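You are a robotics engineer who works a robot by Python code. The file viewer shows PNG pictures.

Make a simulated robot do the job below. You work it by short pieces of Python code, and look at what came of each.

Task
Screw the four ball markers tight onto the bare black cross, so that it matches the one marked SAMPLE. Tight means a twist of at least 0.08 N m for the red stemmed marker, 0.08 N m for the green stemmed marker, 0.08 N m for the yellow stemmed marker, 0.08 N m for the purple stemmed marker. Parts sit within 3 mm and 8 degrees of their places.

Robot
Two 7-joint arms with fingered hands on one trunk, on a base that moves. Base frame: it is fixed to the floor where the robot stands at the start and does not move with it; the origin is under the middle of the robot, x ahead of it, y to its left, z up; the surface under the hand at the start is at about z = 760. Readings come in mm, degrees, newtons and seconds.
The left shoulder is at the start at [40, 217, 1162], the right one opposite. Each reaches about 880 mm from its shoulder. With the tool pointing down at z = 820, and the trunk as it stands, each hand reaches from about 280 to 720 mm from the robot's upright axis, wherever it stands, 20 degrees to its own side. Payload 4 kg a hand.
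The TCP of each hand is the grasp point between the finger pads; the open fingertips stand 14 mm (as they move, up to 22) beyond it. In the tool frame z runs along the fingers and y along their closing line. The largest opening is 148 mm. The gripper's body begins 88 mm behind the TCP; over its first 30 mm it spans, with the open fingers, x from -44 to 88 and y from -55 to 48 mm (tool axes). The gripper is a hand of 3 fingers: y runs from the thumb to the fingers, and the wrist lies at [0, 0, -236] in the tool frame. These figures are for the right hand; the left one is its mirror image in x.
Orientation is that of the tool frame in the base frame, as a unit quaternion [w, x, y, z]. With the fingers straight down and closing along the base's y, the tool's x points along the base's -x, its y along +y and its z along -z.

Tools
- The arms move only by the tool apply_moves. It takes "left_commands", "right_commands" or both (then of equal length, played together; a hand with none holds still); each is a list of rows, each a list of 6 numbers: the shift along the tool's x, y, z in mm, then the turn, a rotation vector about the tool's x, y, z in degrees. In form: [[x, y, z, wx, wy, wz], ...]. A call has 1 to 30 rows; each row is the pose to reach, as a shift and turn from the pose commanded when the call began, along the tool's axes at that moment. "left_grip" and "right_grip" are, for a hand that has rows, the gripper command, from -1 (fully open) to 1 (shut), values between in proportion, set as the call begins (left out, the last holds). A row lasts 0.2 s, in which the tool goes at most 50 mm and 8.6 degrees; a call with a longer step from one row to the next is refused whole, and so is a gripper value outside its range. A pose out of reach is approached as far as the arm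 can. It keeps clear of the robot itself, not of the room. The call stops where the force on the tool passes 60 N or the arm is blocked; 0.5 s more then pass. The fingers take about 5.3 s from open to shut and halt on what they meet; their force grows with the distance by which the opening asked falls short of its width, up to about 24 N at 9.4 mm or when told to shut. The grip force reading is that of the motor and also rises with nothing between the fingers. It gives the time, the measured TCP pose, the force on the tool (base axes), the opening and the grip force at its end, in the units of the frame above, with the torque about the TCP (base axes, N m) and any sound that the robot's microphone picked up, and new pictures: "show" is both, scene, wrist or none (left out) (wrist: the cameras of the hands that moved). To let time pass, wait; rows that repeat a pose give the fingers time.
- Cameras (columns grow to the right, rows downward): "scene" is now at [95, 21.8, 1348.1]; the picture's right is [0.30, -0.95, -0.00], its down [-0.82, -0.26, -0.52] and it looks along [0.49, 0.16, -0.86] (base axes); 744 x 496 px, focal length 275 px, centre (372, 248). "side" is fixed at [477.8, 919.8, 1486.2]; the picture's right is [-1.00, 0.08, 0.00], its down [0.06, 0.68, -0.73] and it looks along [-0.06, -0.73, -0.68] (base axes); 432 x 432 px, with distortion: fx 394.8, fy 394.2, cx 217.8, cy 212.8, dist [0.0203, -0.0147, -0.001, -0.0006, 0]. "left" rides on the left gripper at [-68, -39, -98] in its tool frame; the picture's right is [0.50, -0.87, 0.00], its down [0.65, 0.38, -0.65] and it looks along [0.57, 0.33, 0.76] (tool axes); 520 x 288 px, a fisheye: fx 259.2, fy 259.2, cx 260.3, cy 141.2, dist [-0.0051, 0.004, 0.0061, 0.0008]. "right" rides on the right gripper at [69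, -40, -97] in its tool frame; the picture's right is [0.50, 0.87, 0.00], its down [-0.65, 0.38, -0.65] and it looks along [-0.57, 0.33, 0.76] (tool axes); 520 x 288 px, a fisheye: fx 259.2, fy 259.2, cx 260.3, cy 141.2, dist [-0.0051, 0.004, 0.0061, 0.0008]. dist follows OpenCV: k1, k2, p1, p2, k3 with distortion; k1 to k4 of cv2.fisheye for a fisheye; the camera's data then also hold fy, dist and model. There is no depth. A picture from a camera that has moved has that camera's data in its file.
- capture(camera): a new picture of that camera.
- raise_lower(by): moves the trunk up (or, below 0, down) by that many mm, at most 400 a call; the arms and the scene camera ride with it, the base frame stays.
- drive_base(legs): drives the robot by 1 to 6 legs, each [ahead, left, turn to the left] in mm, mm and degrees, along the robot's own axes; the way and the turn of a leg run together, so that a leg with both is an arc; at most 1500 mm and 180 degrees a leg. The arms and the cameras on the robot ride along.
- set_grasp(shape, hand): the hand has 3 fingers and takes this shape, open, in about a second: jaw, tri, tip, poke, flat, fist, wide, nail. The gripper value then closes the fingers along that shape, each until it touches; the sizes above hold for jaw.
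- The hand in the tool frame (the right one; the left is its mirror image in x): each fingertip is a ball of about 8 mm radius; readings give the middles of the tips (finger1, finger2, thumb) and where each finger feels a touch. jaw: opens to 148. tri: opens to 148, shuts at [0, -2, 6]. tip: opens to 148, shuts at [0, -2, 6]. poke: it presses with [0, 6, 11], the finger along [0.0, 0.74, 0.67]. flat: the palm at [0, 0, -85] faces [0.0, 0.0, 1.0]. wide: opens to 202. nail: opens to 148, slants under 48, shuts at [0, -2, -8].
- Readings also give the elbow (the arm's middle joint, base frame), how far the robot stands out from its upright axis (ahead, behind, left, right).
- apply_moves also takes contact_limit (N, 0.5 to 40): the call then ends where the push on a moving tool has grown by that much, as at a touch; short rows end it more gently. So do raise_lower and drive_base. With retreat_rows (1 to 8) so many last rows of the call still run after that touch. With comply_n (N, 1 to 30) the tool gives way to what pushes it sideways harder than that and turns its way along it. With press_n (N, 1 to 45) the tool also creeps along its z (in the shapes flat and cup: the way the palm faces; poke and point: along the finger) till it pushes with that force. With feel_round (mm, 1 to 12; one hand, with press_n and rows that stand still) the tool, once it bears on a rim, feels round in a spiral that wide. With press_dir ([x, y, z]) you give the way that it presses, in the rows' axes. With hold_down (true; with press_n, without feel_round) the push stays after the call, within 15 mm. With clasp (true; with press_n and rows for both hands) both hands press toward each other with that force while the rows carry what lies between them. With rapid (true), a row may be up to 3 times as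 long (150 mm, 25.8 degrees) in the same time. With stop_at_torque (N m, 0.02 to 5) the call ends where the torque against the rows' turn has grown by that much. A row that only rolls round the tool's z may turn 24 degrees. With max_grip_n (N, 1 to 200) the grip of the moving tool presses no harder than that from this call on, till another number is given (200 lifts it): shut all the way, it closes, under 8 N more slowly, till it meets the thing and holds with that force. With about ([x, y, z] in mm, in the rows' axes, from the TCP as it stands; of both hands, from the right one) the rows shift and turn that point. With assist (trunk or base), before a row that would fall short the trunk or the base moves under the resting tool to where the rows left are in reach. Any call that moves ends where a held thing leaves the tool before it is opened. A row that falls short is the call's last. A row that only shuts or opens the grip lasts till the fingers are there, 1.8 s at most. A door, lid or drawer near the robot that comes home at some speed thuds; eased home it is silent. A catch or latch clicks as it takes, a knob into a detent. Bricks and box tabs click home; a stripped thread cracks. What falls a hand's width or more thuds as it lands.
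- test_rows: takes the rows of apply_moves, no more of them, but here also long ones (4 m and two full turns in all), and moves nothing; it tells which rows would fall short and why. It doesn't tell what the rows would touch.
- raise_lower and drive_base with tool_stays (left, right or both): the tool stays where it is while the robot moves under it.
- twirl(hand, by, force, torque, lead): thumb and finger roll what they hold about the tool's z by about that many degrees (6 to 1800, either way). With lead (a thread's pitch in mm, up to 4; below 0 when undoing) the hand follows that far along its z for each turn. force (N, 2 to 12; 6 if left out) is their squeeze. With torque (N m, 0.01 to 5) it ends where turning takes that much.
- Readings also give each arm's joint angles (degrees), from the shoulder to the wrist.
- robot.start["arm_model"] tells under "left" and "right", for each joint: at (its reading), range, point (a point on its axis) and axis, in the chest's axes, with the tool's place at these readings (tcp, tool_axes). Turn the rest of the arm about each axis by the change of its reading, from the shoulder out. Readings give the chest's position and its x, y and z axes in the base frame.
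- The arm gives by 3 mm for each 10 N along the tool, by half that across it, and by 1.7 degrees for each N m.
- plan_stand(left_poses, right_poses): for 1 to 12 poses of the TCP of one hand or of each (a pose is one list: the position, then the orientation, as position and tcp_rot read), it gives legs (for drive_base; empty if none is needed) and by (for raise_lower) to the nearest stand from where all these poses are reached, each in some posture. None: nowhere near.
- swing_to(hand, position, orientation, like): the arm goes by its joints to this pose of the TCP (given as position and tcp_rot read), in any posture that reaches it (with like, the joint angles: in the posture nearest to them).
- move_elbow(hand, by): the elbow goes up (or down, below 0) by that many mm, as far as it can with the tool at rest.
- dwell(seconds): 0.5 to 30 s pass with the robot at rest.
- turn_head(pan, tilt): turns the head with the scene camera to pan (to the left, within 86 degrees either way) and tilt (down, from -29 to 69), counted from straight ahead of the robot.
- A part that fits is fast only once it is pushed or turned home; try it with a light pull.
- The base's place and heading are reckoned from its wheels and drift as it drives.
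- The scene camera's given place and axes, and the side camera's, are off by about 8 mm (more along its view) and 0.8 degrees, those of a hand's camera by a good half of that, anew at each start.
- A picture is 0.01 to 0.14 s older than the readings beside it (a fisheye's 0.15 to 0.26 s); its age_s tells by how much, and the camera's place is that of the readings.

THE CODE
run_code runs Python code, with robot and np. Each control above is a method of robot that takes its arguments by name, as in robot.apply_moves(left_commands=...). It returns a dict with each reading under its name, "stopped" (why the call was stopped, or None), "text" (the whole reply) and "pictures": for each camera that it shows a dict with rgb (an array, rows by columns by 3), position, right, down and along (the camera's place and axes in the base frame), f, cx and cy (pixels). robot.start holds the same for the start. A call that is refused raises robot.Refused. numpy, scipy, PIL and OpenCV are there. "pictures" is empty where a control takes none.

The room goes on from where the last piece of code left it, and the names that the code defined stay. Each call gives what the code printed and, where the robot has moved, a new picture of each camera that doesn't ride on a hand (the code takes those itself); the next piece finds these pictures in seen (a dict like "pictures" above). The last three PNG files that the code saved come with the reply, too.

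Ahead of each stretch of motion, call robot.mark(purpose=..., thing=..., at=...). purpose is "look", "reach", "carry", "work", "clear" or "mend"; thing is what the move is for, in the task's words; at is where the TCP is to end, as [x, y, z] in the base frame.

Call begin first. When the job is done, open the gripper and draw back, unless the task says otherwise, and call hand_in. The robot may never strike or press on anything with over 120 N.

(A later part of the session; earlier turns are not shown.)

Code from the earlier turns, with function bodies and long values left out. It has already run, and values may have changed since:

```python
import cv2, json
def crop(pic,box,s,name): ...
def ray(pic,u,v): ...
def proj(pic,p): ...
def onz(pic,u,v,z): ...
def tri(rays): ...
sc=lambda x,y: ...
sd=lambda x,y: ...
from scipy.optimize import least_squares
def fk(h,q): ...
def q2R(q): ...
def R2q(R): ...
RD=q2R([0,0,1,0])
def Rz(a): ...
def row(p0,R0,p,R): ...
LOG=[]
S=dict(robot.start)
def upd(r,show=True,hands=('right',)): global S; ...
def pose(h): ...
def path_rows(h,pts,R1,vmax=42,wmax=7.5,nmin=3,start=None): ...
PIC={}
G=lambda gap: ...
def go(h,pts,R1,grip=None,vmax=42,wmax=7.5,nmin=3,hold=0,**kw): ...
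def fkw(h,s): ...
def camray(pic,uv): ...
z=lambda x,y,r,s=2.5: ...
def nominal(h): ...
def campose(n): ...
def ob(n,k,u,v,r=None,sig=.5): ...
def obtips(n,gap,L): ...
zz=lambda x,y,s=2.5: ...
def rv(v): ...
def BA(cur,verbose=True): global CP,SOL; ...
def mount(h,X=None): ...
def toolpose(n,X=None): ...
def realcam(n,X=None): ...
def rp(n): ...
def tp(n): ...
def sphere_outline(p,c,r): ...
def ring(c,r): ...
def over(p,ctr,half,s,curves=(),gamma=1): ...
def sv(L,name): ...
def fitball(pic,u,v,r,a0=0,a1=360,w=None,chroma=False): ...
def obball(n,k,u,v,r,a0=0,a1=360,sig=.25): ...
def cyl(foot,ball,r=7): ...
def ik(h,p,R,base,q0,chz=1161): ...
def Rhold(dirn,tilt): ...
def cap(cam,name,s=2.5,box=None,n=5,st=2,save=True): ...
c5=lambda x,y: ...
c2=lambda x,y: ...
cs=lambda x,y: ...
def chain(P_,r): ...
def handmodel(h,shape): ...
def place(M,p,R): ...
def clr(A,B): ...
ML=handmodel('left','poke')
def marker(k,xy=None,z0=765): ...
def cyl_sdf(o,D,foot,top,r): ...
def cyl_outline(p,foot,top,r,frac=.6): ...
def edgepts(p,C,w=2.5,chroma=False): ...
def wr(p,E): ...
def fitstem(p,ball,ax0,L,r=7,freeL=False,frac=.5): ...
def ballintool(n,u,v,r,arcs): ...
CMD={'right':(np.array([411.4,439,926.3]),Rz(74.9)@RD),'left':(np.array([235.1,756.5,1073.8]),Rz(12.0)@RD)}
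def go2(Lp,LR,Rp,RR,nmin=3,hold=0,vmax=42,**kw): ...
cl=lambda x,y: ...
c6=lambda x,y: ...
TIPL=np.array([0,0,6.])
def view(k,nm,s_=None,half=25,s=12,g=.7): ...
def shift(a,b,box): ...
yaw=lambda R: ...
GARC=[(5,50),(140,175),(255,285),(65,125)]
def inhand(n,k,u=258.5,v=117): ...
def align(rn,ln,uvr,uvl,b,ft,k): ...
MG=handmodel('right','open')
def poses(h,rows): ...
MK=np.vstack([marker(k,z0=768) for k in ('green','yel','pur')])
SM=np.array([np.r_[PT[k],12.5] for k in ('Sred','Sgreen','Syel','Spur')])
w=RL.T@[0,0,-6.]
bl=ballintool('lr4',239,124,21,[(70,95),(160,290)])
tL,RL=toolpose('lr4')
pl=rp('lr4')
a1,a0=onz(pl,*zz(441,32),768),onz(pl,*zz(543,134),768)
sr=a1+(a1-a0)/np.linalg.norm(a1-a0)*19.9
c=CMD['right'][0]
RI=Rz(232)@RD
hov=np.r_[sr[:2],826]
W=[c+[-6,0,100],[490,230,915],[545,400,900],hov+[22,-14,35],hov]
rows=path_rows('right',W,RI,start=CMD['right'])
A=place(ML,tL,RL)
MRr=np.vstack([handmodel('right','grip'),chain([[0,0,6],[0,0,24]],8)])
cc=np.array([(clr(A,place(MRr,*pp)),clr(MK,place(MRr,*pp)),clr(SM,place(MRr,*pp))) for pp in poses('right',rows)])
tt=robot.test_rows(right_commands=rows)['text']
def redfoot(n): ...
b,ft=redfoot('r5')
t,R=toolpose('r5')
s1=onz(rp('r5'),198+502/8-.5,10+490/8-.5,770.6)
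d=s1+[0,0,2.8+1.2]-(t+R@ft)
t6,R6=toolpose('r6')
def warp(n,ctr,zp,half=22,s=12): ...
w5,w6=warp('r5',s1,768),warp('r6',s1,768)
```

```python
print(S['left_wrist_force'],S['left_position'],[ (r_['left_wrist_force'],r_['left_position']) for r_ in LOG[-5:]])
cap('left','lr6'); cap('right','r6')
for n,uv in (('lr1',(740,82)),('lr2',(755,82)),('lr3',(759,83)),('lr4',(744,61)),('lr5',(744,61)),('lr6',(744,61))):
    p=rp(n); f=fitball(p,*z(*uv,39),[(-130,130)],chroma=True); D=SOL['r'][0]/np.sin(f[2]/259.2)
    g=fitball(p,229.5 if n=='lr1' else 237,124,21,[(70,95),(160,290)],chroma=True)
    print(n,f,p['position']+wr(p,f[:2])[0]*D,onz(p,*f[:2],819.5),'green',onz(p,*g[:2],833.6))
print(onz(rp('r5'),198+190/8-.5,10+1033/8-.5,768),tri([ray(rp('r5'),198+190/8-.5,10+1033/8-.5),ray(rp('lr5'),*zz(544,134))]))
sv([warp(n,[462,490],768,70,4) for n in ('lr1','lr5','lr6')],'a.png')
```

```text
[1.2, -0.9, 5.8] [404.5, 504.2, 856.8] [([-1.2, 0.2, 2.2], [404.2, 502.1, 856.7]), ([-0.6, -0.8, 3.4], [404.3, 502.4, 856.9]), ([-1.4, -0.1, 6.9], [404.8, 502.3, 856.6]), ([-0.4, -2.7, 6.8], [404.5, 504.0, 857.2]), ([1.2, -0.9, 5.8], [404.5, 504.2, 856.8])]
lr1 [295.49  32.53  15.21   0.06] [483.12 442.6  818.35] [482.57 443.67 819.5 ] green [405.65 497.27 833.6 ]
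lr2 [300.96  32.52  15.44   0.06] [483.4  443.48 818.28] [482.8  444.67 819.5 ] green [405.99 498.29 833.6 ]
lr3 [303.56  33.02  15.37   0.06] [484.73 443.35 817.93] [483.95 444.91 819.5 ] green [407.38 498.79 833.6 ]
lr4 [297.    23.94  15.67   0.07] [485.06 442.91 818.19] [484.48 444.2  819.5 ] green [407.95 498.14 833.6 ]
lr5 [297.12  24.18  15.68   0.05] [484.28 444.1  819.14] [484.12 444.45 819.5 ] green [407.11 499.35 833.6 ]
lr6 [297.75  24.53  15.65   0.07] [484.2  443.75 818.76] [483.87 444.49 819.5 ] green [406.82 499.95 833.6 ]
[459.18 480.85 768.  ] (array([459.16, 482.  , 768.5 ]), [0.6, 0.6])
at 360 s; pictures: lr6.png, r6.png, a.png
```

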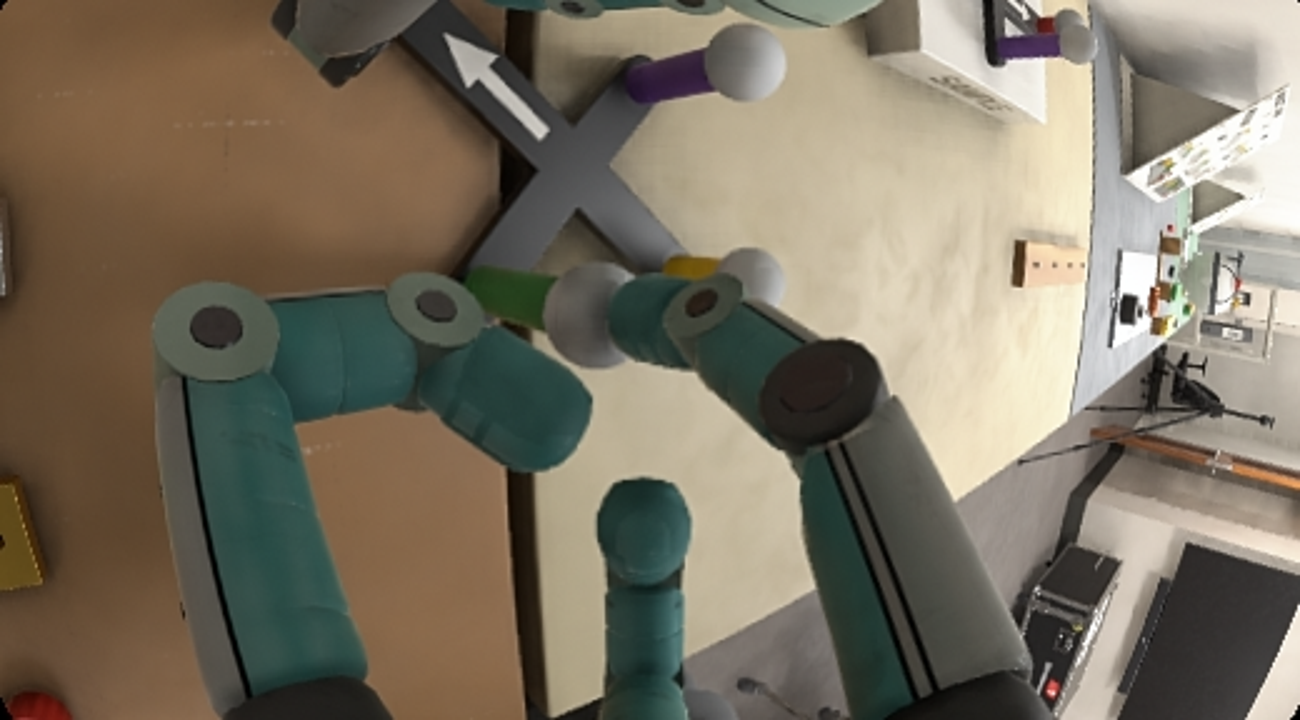

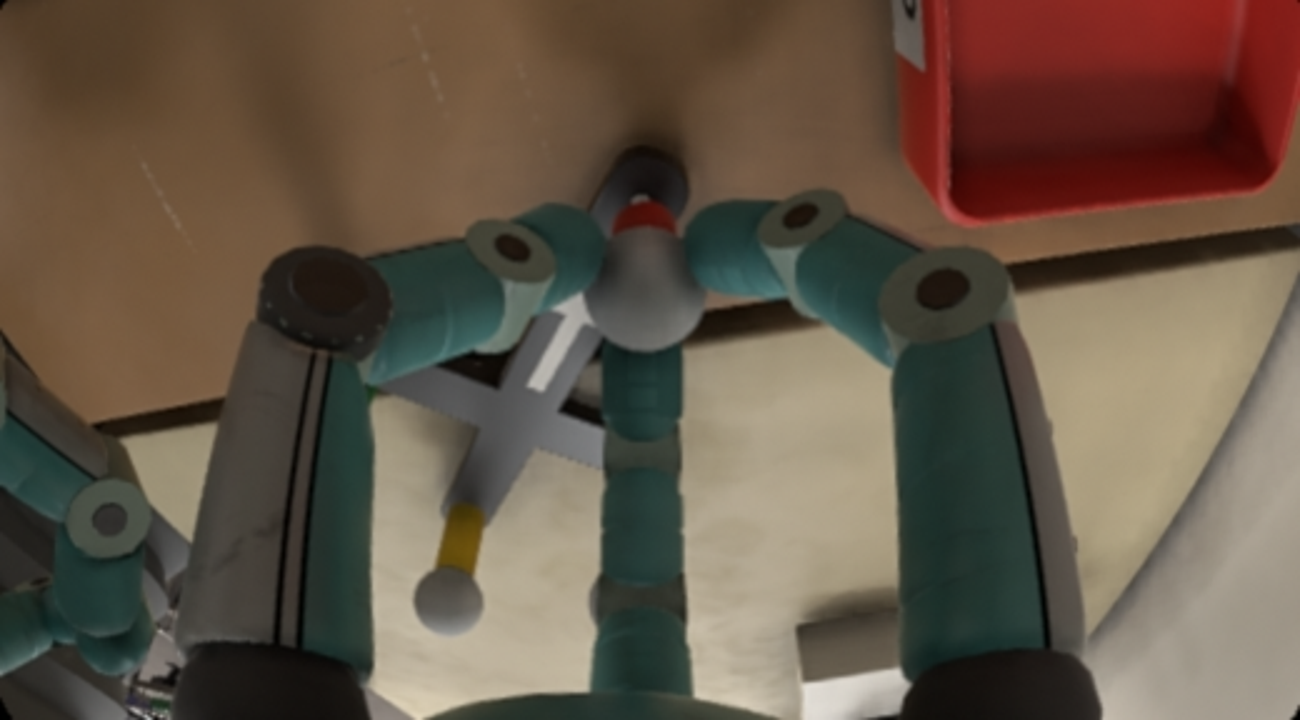

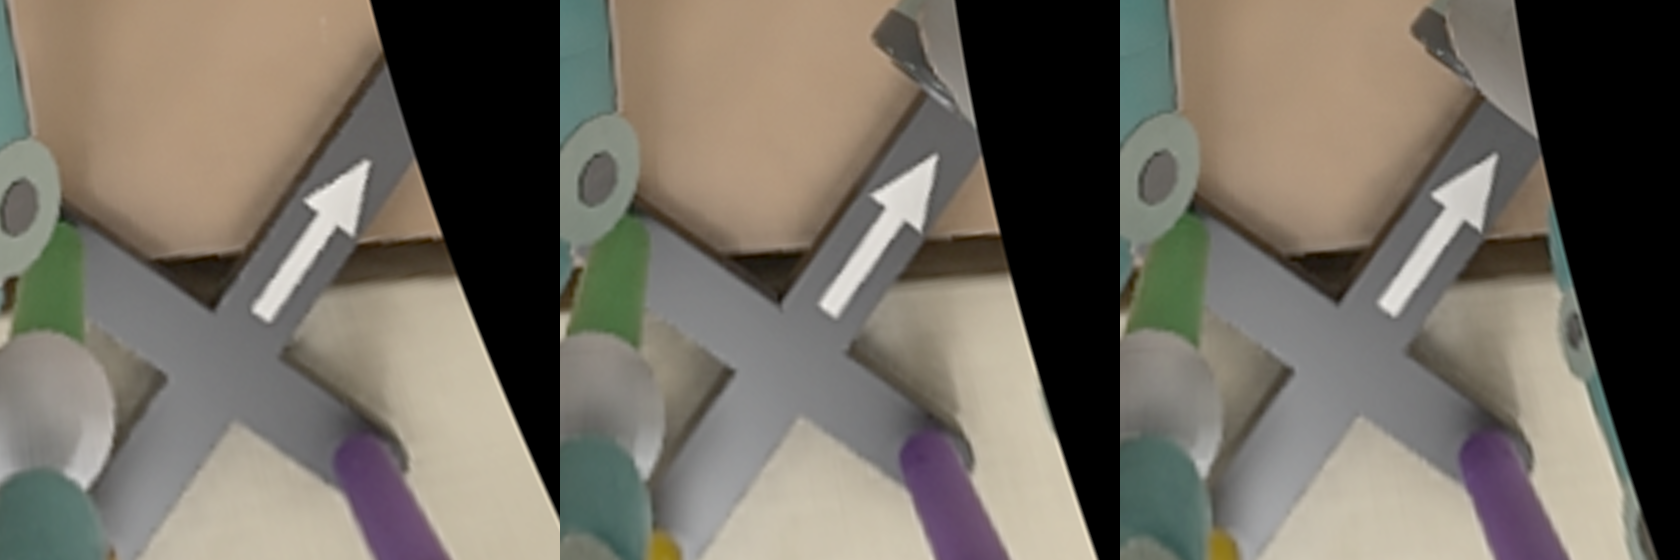

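```python
for n in ('r5','r6'):
    p=PIC[n]; print(n,p['position'],p['S']['right_position'],toolpose(n)[0],yaw(toolpose(n)[1]),fkw('right',p['S'])[0]-p['S']['chest position'],p['S']['chest position'],p['S']['chest axes'][2],p['S']['robot x, y, heading'])
w5,w6=warp('r5',[470,530],760,90,4),warp('r6',[470,530],760,90,4)
g=lambda w:np.uint8(np.clip((w.mean(2)-cv2.GaussianBlur(w.mean(2),(0,0),15))*4+128,0,255))
v5,v6=warp('r5',[470,500],768,72,5),warp('r6',[470,500],768,72,5)
sv([np.dstack([g(w5),g(w6),g(w6)]),np.dstack([g(v5),g(v6),g(v6)])],'b.png')
redfoot('r6'); cap('side','sdr',7,(140,260,300,390),st=0)
```

```text
r5 [509.1 616.5 924.7] [496.1, 537.4, 827.2] [496.89 537.78 827.24] [  -0.49    0.25 -127.72] [ 551.86  122.07 -331.55] [-57.7, 416.3, 1161.1] [0.004, 0.0015, 1.0] [-57.0, 413.6, 11.9]
r6 [510.1 615.9 903.1] [498.2, 537.2, 804.0] [498.5  537.44 804.78] [  -0.35    0.27 -127.75] [ 553.84  121.12 -353.51] [-58.0, 416.2, 1161.2] [0.0037, 0.0013, 1.0] [-57.0, 413.6, 11.9]
r6 [257.62 115.34  25.23   0.21] [0.82 0.72 4.16] [-0.19  1.28  5.8 ] [ 0.16  0.9  29.6 ] 0.0639017150386468
box (198, 40) s 7
at 360 s; pictures: b.png, a.png, sdr.png
```

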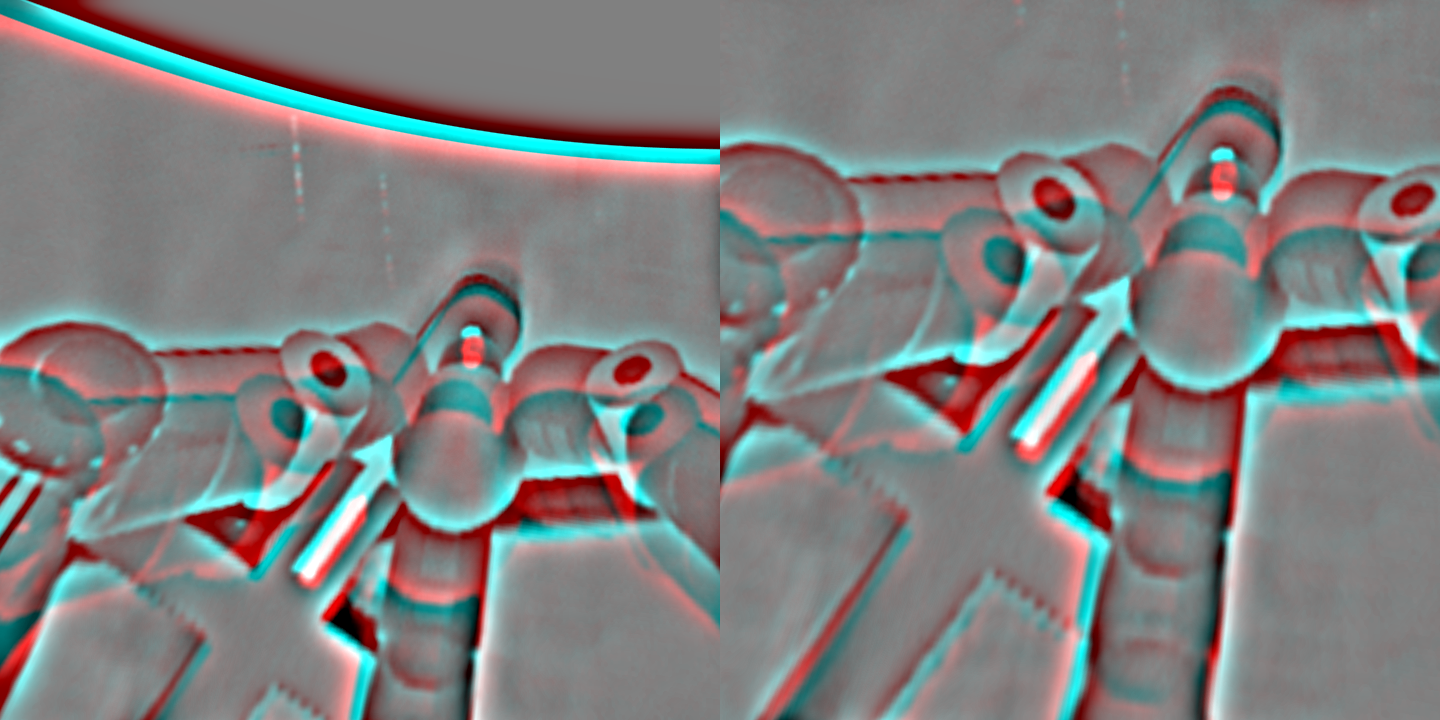

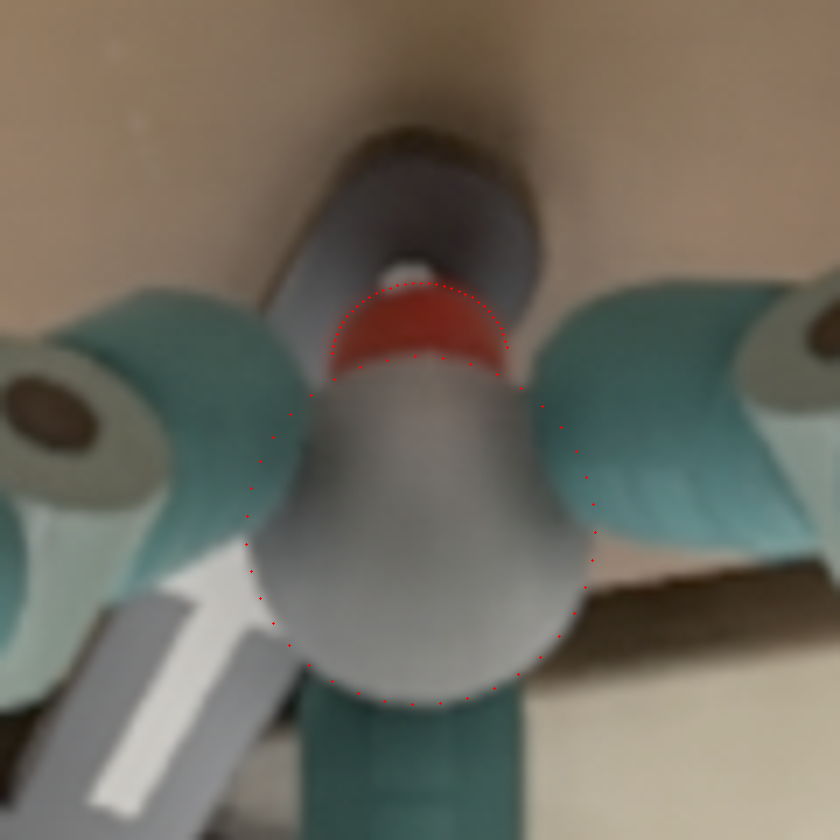

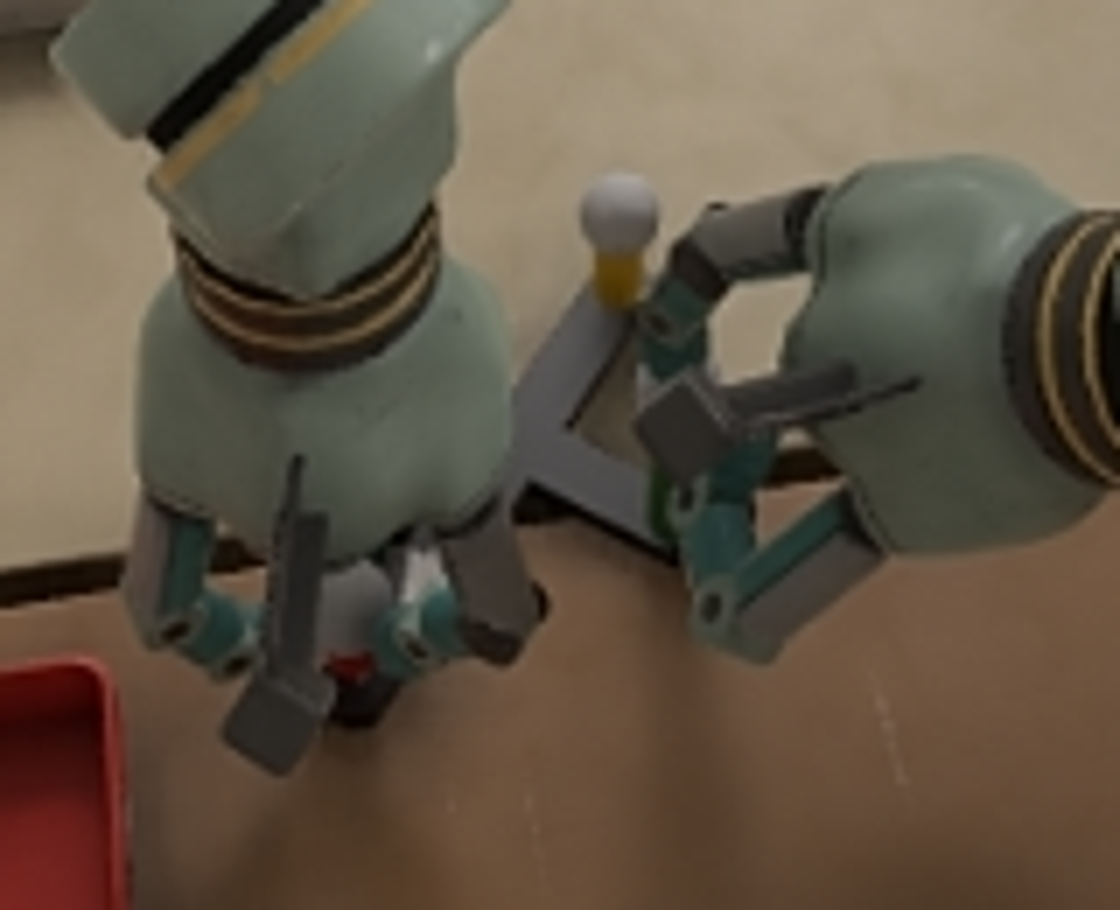

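```python
p=tp('r6'); e=onz(p,255.4,77.1,36.1); u=(p['position']-e)*[1,1,0]; u/=np.linalg.norm(u); st=e-2.5*u
t6,R6=toolpose('r6'); off=R6@((st-ft)*[1,1,0]); print(st,off)
off=(off+[-.4,3.1,0])/2*[1,1,0]
robot.mark(purpose='mend',thing='red stemmed marker',at=(t6+off+[0,0,1]).tolist())
c=CMD['right'][0]; Rr=CMD['right'][1]
rows=[row(c,Rr,c+[0,0,2.5],Rr),row(c,Rr,c+off*.6+[0,0,3],Rr),row(c,Rr,c+off+[0,0,2.3],Rr)]
upd(robot.apply_moves(right_commands=rows)); CMD['right']=(c+off+[0,0,2.3],Rr)
cap('right','r7',save=False); t7,R7=toolpose('r7'); b,ft=redfoot('r7'); F7=t7+R7@ft; print(t7,F7,fkw('right',S)[0]-S['chest position'])
W_=[warp(n,s1,768) for n in ('r5','r6','r7')]
for w_,F_ in zip(W_,(s1,t6+R6@ft,F7)): cv2.circle(w_,(int((F_[0]-s1[0]+22)*12),int((s1[1]-F_[1]+22)*12)),30,(0,255,0),1)
sv(W_,'b.png')
```

```text
[ 2.25 -1.88 36.1 ] [-0.79  3.31  0.01]
t 360.6 stopped: None
right
  position=[498.2, 541.3, 804.8]
  tcp_rot=[-0.002, 0.898, 0.441, -0.004]
  wrist_force=[-0.1, -0.5, 0.1]
  ft_torque=[-0.01, -0.01, 0.05]
  finger_gap=21.8
  grip_force=11.7
  fingertips=[[14.2, 9.4, 4.5], [-17.0, 8.5, 5.0], [0.1, -16.6, 4.8]]
  joint angles=[87.9, 1.3, -112.6, 59.7, -103.4, 82.3, -97.0]
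  elbow=[375.1, 304.7, 1138.3]
  left_still pressing with 7
  left_touch [None, None, [0.5, 4.6, 10.6]]
  right_touch [[11.7, 7.1, 4.9], [-10.6, 6.6, 5.3], [0.6, -11.0, 5.1]]
  right joints allow a turn about the tool's z of [290.0, -70.0]
r7 [257.11 115.16  25.16   0.2 ] [0.58 0.56 4.5 ] [-0.22  1.01  5.8 ] [ 0.37  0.71 29.6 ] 0.023592251615073945
box (198, 40) s 7
[497.91 541.31 804.92] [498.44 541.19 775.31] [ 553.82  124.51 -352.95]
at 361 s; pictures: scene, side, a.png, b.png
```

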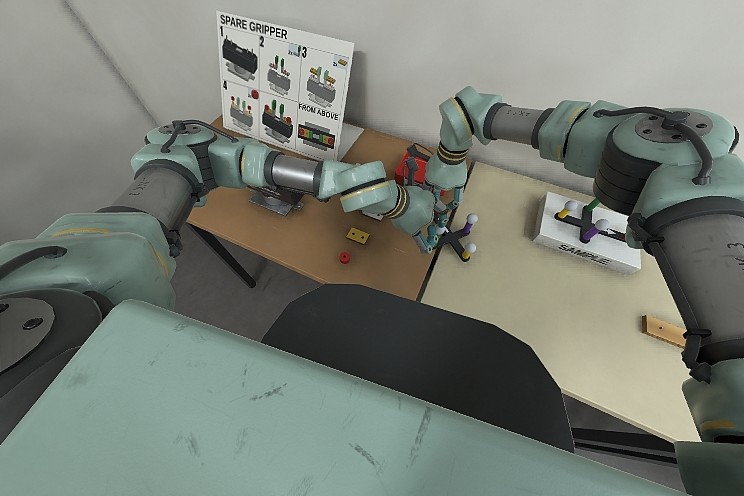

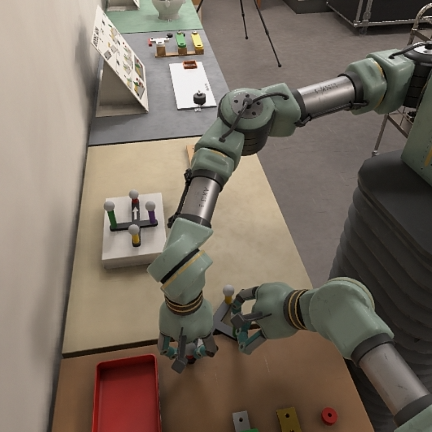

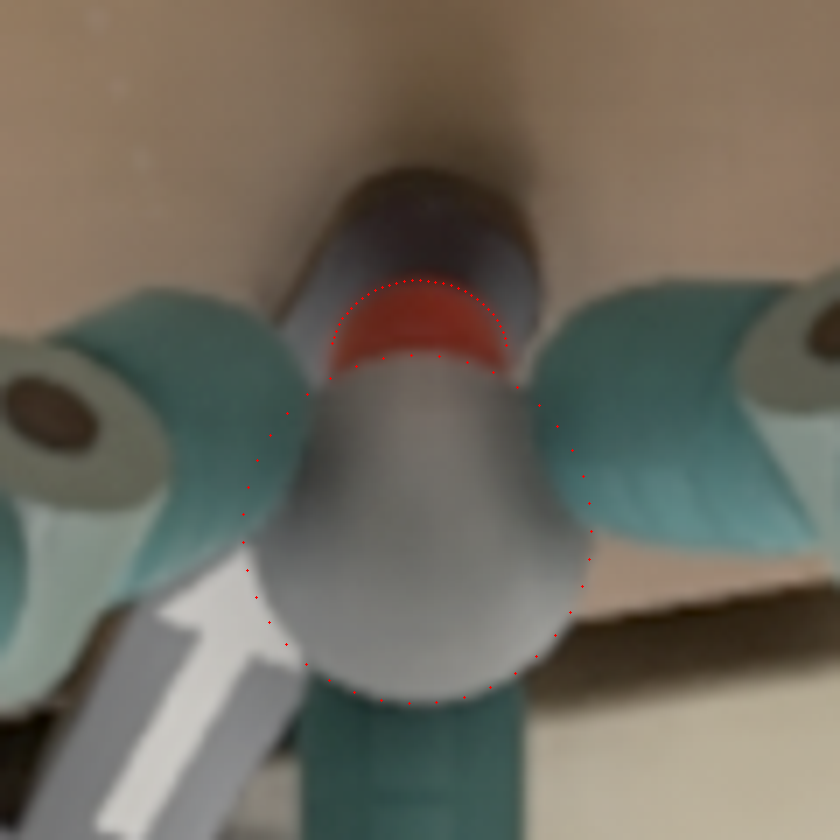

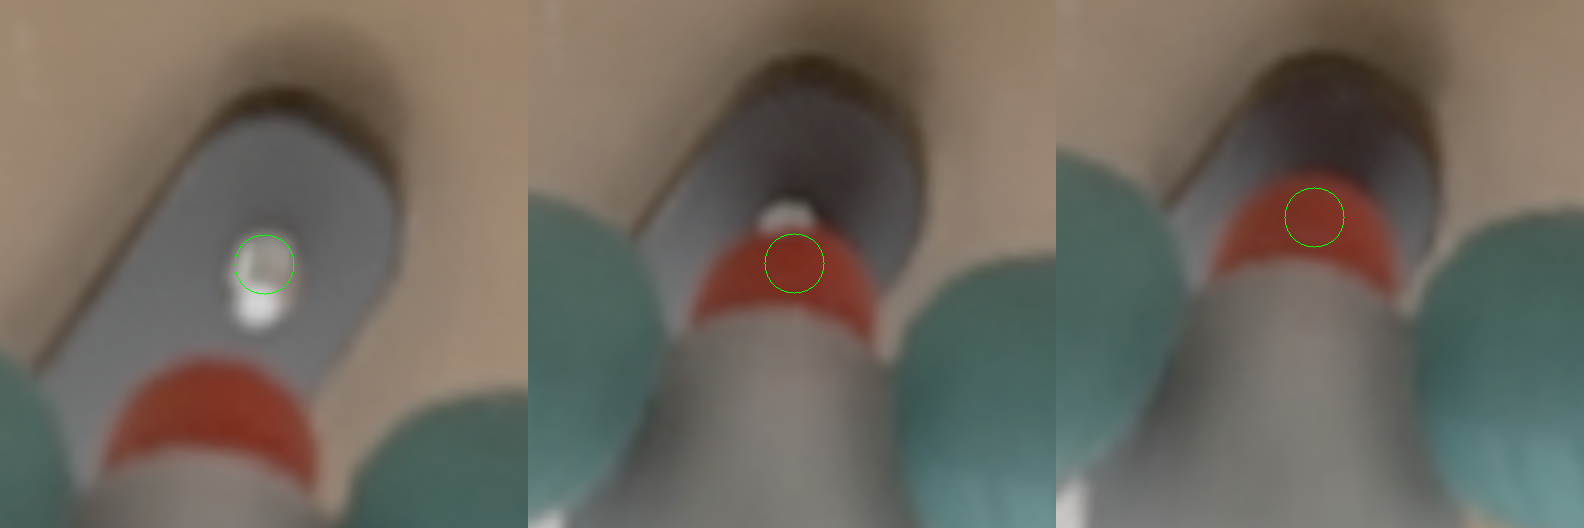

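```python
robot.mark(purpose='work',thing='red stemmed marker',at=[497.5,540.7,798])
e=CMD['right'][1].T@[-.7,-.5,0]
r=upd(robot.apply_moves(right_commands=[[float(e[0]),float(e[1]),dz,0,0,0] for dz in (.5,1.4,2.3,3.1,3.8,4.5,5.1)],contact_limit=3.5))
cap('right','r8',save=False); t8,R8=toolpose('r8'); b,ft=redfoot('r8'); print(t8,t8+R8@ft,fkw('right',S)[0]-S['chest position'],S['left_wrist_force'])
```

```text
t 362.9 stopped: stopped in row 7 (right hand): the force on the tool changed by as much as was asked; the commanded pose now lies on the row's line, as far along as the tool got
right
  position=[497.7, 540.9, 801.2]
  tcp_rot=[-0.001, 0.898, 0.44, -0.004]
  wrist_force=[-0.7, -1.3, 1.8]
  ft_torque=[-0.01, -0.05, 0.02]
  finger_gap=21.8
  grip_force=11.7
  fingertips=[[15.6, 9.0, 5.2], [-17.0, 8.5, 5.0], [0.1, -16.6, 4.8]]
  joint angles=[87.5, 1.3, -112.7, 59.9, -103.6, 81.9, -96.5]
  elbow=[373.5, 304.9, 1132.1]
  left_still pressing with 7
  left_touch [None, None, [0.0, 4.3, 10.1]]
  right_touch [[11.7, 6.4, 5.2], [-10.1, 6.8, 4.6], [0.1, -12.2, 5.2]]
  right joints allow a turn about the tool's z of [290.0, -70.0]
  stopped in row 7 (right hand) the force on the tool changed by as much as was asked; the commanded pose now lies on the row's line, as far along as the tool got
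r8 [256.86 115.09  25.15   0.16] [0.53 0.45 4.54] [-0.24  0.88  5.8 ] [ 0.49  0.85 29.6 ] 0.02274067728123817
box (198, 40) s 7
[497.63 540.87 801.51] [498.37 540.72 771.9 ] [ 552.07  124.48 -357.15] [0.4, -1.0, 5.5]
at 363 s; pictures: scene, side, a.png
```

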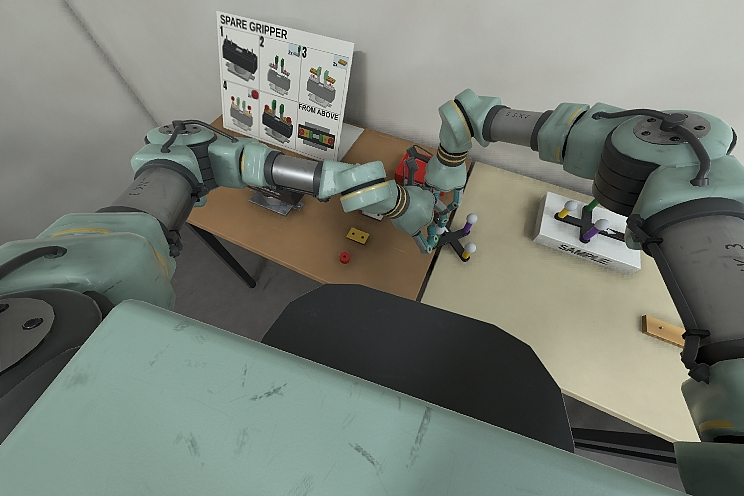

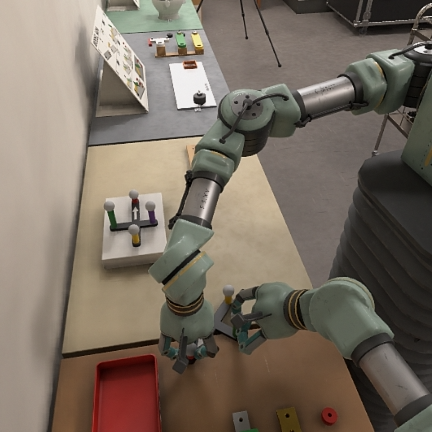

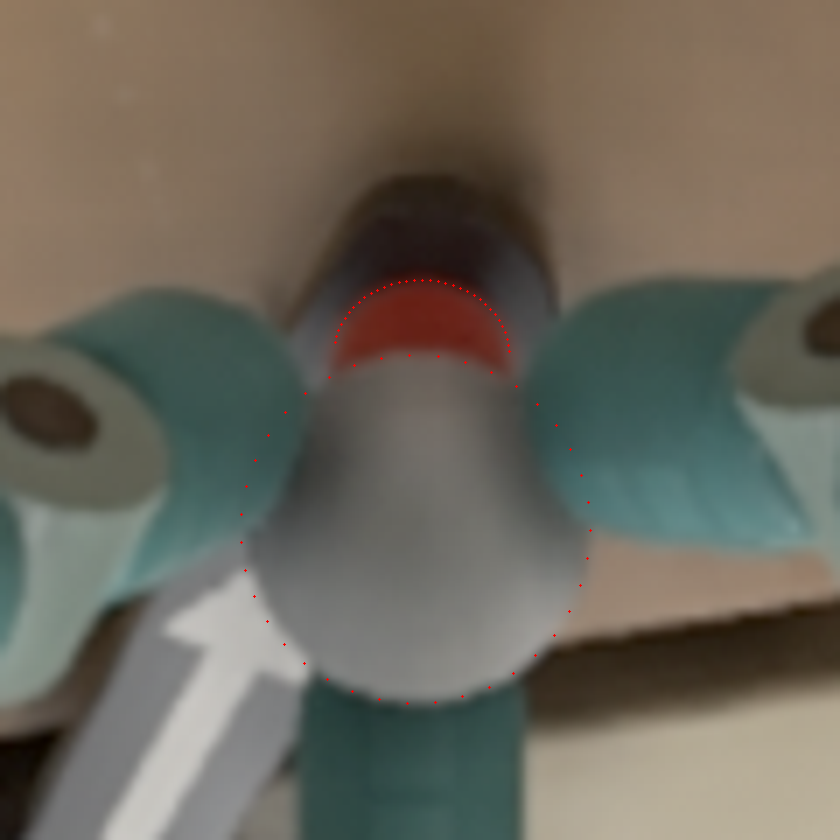

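```python
def rolls(total):
    st=np.array([10,20]+[23.5]*int(np.ceil((abs(total)-60)/23.5))+[20,10.]); return [[0,0,0,0,0,float(a)] for a in np.cumsum(st)/st.sum()*total]
print(robot.test_rows(right_commands=rolls(180))['text'])
def brief(r):
    print(r['time_s'],r['stopped'],r['right_position'],'yaw',yaw(pose('right')[1])[2].round(1),'F',r['right_wrist_force'],'T',r['right_ft_torque'],'gap',r['right_finger_gap'],r['right_grip_force'],'L',r['left_wrist_force'],r.get('left_still pressing with'),[(k,v) for k,v in r.items() if 'sound' in k or 'reach' in k])
r=upd(robot.apply_moves(right_commands=rolls(180),press_n=3),False); brief(r)
cap('right','r9',4,(176,30,336,190))
if r['stopped'] is None:
    r=upd(robot.apply_moves(right_commands=[[0]*6]+rolls(-180),right_grip=G(32)),False); brief(r)
    cap('right','r10',4,(176,30,336,190)); b=ballintool('r10',257,115,25,[(-55,50),(130,235),(65,125)]); t,R=toolpose('r10'); print(b,t+R@b)
```

```text
every row is in reach
right fingertips at the last pose, as now bent (base frame): [[481.0, 533.0, 796.0], [500.0, 558.0, 796.0], [511.0, 530.0, 796.0]]
365.5 None [498.8, 540.3, 801.8] yaw 51.8 F [2.5, 0.2, 3.6] T [0.01, 0.0, 0.03] gap 22.1 11.9 L [-1.2, -1.6, 6.7] 7 []
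369.0 None [497.4, 540.0, 799.6] yaw -127.5 F [-0.6, -0.4, -0.3] T [0.01, -0.01, 0.02] gap 31.3 0.1 L [-0.1, 0.0, 6.7] 7 []
ball px [256.85 115.77  25.09   0.24]
[0.13 0.68 4.61] [498.46 540.18 795.04]
at 369 s; pictures: scene, side, r9.png, r10.png
```

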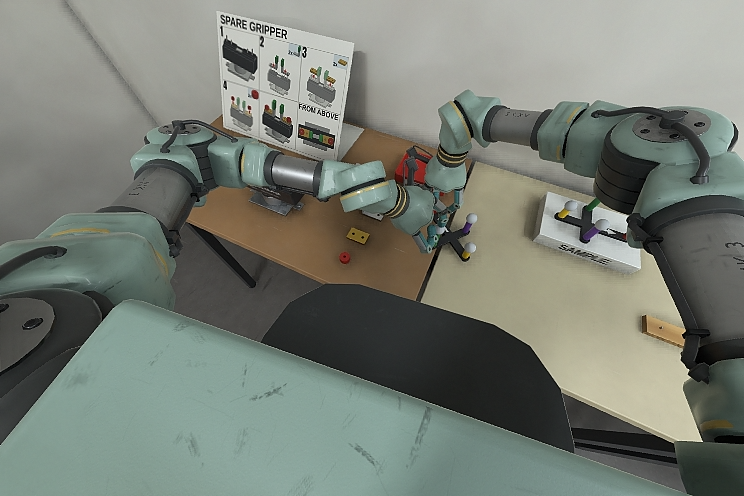

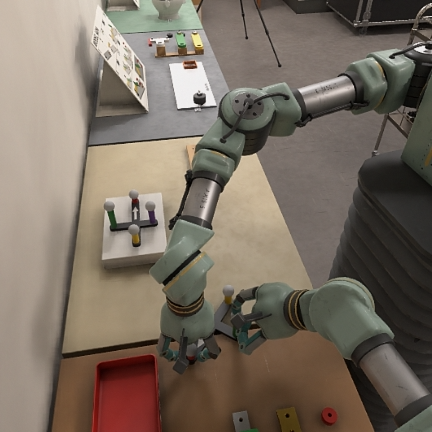

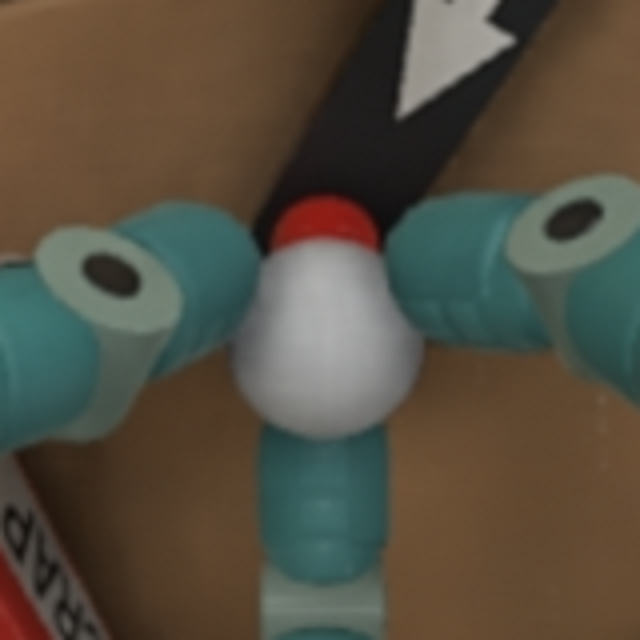

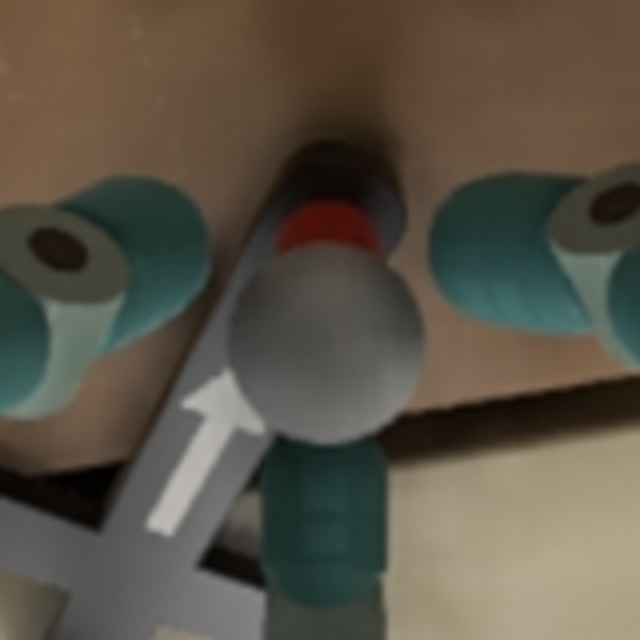

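```python
for i in range(6):
    r=upd(robot.apply_moves(right_commands=[[0]*6]+rolls(190),right_grip=1,max_grip_n=8,stop_at_torque=0.1),False); brief(r)
    if r['stopped']: break
    r=upd(robot.apply_moves(right_commands=[[0]*6]+rolls(-190),right_grip=G(32)),False); brief(r)
    if r['stopped']: break
    cap('right','r11',4,(176,30,336,190),n=2); b=ballintool('r11',257,114,25,[(-55,50),(130,235),(65,125)]); t,R=toolpose('r11'); print('   ',b,t+R@b)
    if np.linalg.norm(b[:2])>2.5 or not 2<b[2]<10: break
cap('left','lr11')
```

```text
372.3 None [497.5, 541.6, 800.3] yaw 42.1 F [2.8, -0.5, 0.3] T [0.02, -0.03, -0.02] gap 19.1 7.8 L [-0.9, -0.6, 6.5] 7 []
375.9 None [497.6, 540.3, 800.3] yaw -127.7 F [-0.6, 0.8, -0.3] T [0.01, -0.02, -0.01] gap 30.3 0.0 L [-0.5, 0.1, 6.3] 7 []
ball px [256.29 115.48  25.03   0.23]
    [-0.07  0.46  4.94] [498.21 540.25 795.28]
379.1 None [497.2, 540.1, 798.6] yaw 42.2 F [1.9, -0.5, -1.1] T [0.0, -0.04, 0.01] gap 19.2 7.7 L [-1.0, -0.7, 6.6] 7 []
382.6 None [497.7, 541.0, 799.9] yaw -127.5 F [0.0, 0.6, 0.7] T [-0.02, -0.04, -0.01] gap 31.5 0.0 L [-1.1, 0.3, 6.6] 7 []
ball px [256.29 115.01  25.09   0.16]
    [0.25 0.28 4.83] [497.66 540.97 795.66]
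385.9 None [498.2, 540.9, 799.6] yaw 41.9 F [2.4, 0.8, -0.1] T [0.04, -0.06, 0.02] gap 21.3 8.3 L [-0.1, -0.7, 6.3] 7 []
389.2 None [497.7, 540.8, 799.5] yaw -127.6 F [0.8, -0.4, 0.4] T [0.03, 0.02, 0.01] gap 31.0 0.0 L [0.1, -0.2, 6.5] 7 []
ball px [255.19 114.17  26.42   0.28]
    [ 3.54 -2.12 -0.25] [497.59 544.85 799.79]
at 389 s; pictures: scene, side, r11.png, lr11.png
```

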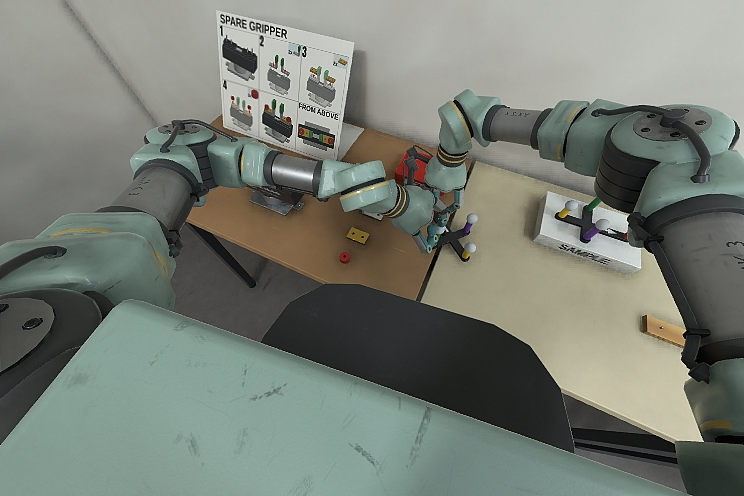

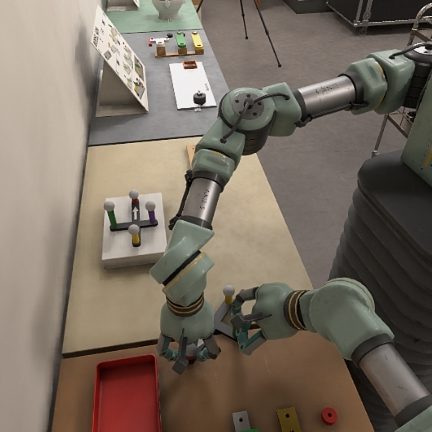

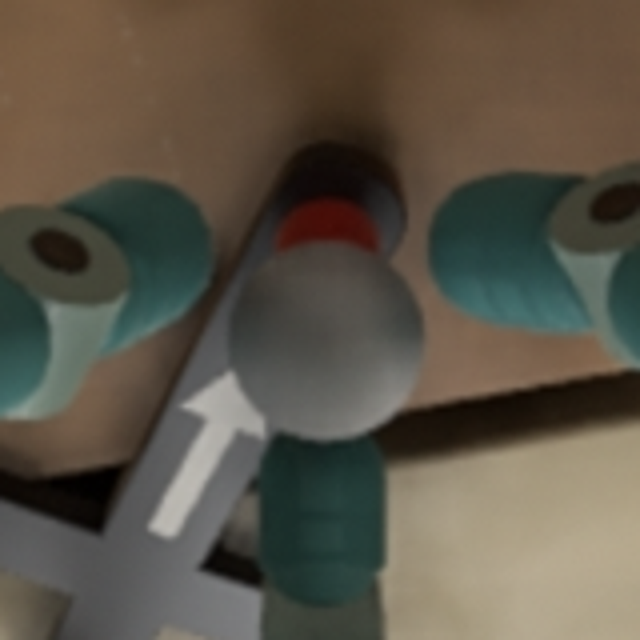

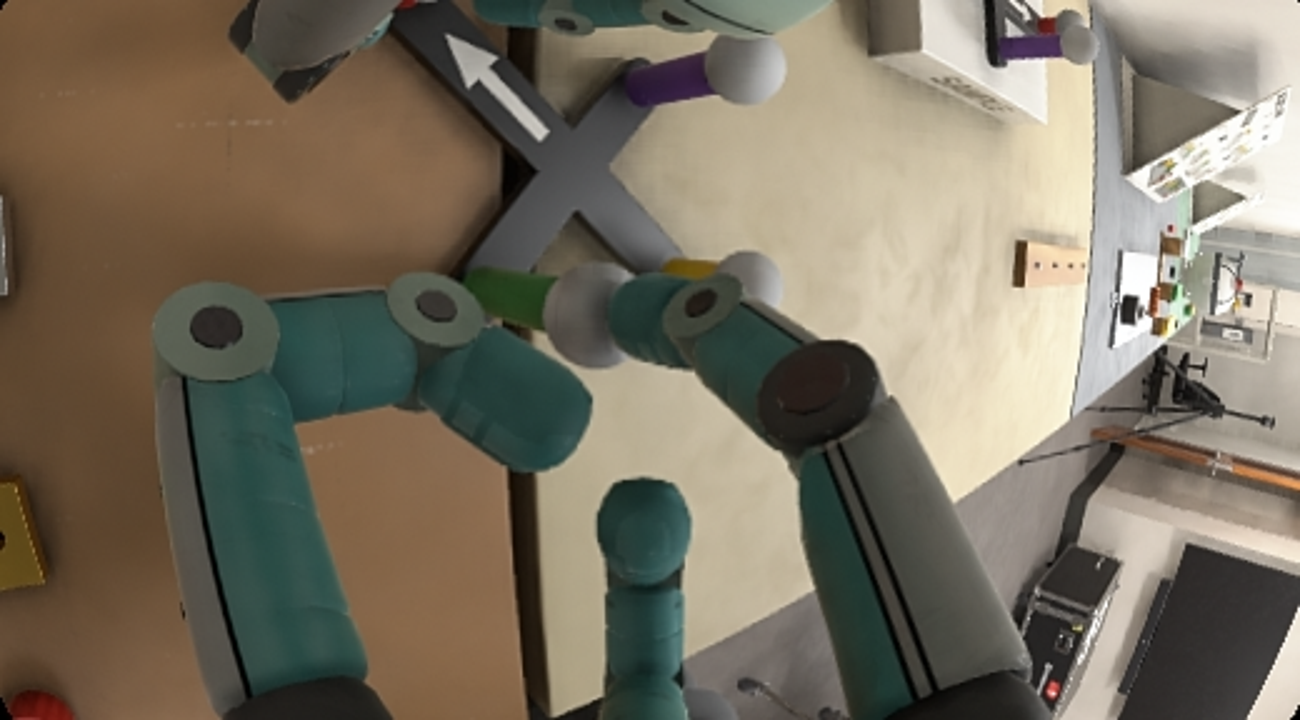

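```python
def sink(n,ref='r10'):
    a,b_=PIC[ref]['rgb'],PIC[n]['rgb']; return shift(a,b_,(240,130,274,146)),shift(a,b_,(205,135,238,170))
print(sink('r11'))
for i in range(3):
    r=upd(robot.apply_moves(right_commands=[[0]*6]+rolls(190),right_grip=1,max_grip_n=8,stop_at_torque=0.1),False); brief(r)
    if r['stopped']: break
    r=upd(robot.apply_moves(right_commands=[[0]*6]+rolls(-190),right_grip=G(32)),False); brief(r)
    if r['stopped']: break
    cap('right','r12',4,(176,30,336,190),n=3); print('   ball, cross shift',sink('r12'))
```

```text
(array([ 0.17, -0.76]), array([0.55, 0.61]))
392.8 None [498.6, 540.1, 798.7] yaw 42.2 F [0.9, 0.5, 0.2] T [0.02, 0.01, 0.02] gap 22.1 7.8 L [-0.2, -1.1, 6.5] 7 []
396.1 None [498.8, 540.1, 799.6] yaw -127.6 F [-0.4, -0.1, -0.6] T [0.01, -0.01, -0.01] gap 31.5 0.0 L [-1.6, -0.8, 8.7] 7 []
   ball, cross shift (array([-1.49, -1.56]), array([-1.49,  0.32]))
399.5 None [498.6, 539.8, 799.7] yaw 42.1 F [1.8, 1.2, 0.0] T [0.03, -0.01, 0.05] gap 22.5 8.1 L [-0.9, -0.6, 7.7] 7 []
402.9 None [498.5, 540.3, 799.8] yaw -127.8 F [-0.1, 0.2, 0.7] T [-0.01, 0.02, -0.01] gap 31.4 0.1 L [1.2, -1.1, 5.7] 7 []
   ball, cross shift (array([ 1.17, -1.71]), array([0.89, 0.35]))
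406.9 None [498.6, 540.2, 799.6] yaw 42.3 F [0.8, -0.5, -0.5] T [-0.03, 0.0, 0.03] gap 21.6 8.0 L [-1.4, -0.4, 8.4] 7 []
410.9 None [498.0, 540.1, 801.0] yaw -127.7 F [0.3, 0.5, -0.6] T [0.0, -0.01, -0.03] gap 30.5 0.0 L [0.8, 0.6, 7.1] 7 []
   ball, cross shift (array([-0.88, -4.48]), array([-1.53, -1.13]))
at 411 s; pictures: scene, side, r12.png
```

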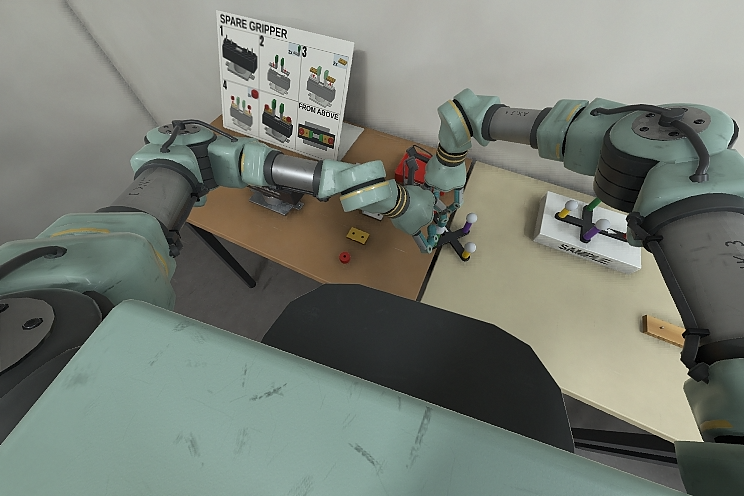

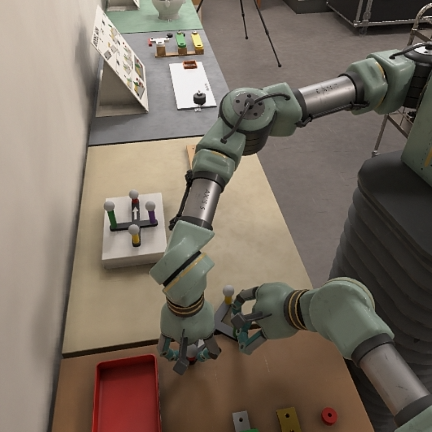

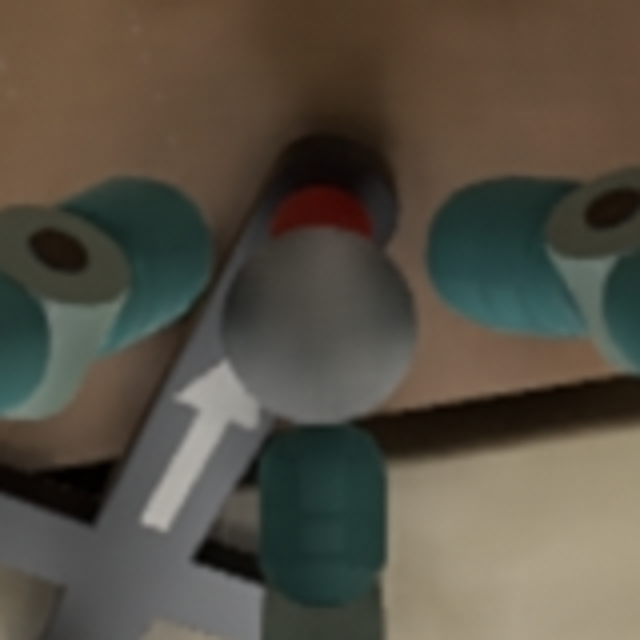

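```python
ang=[12,34,56,76,92,103,110,115]+[115+3*i for i in range(1,21)]
rows=[[0,0,1.5,0,0,0]]*2+[[0,0,1.5,0,0,a] for a in ang]
r=upd(robot.apply_moves(right_commands=rows,right_grip=1,max_grip_n=16,stop_at_torque=0.115)); brief(r)
cap('right','r13',4,(176,30,336,190)); cap('left','lr13')
```

```text
t 414.9 stopped: stopped in row 14 (right hand): the torque grew by the amount asked; the commanded pose is now the measured one
right
  position=[497.5, 540.1, 798.3]
  tcp_rot=[0.005, 0.815, -0.579, 0.001]
  wrist_force=[-0.6, -0.2, 0.2]
  ft_torque=[-0.02, -0.02, 0.14]
  finger_gap=20.4
  grip_force=16.3
  fingertips=[[15.0, 8.5, 6.0], [-14.0, 8.6, 5.3], [-0.2, -18.1, 6.0]]
  joint angles=[85.9, 1.4, -109.6, 59.5, -108.1, 84.7, 26.0]
  elbow=[373.3, 303.2, 1120.9]
  left_still pressing with 7
  left_touch [None, None, [0.3, 4.3, 9.7]]
  right_touch [[10.9, 6.3, 5.8], [-10.7, 5.8, 5.1], [-0.3, -12.8, 4.6]]
  right joints allow a turn about the tool's z of [150.0, -190.0]
  stopped in row 14 (right hand) the torque grew by the amount asked; the commanded pose is now the measured one
414.9 stopped in row 14 (right hand): the torque grew by the amount asked; the commanded pose is now the measured one [497.5, 540.1, 798.3] yaw 109.2 F [-0.6, -0.2, 0.2] T [-0.02, -0.02, 0.14] gap 20.4 16.3 L [0.2, 0.2, 5.3] 7 []
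at 415 s; pictures: scene, side, r13.png, lr13.png
```

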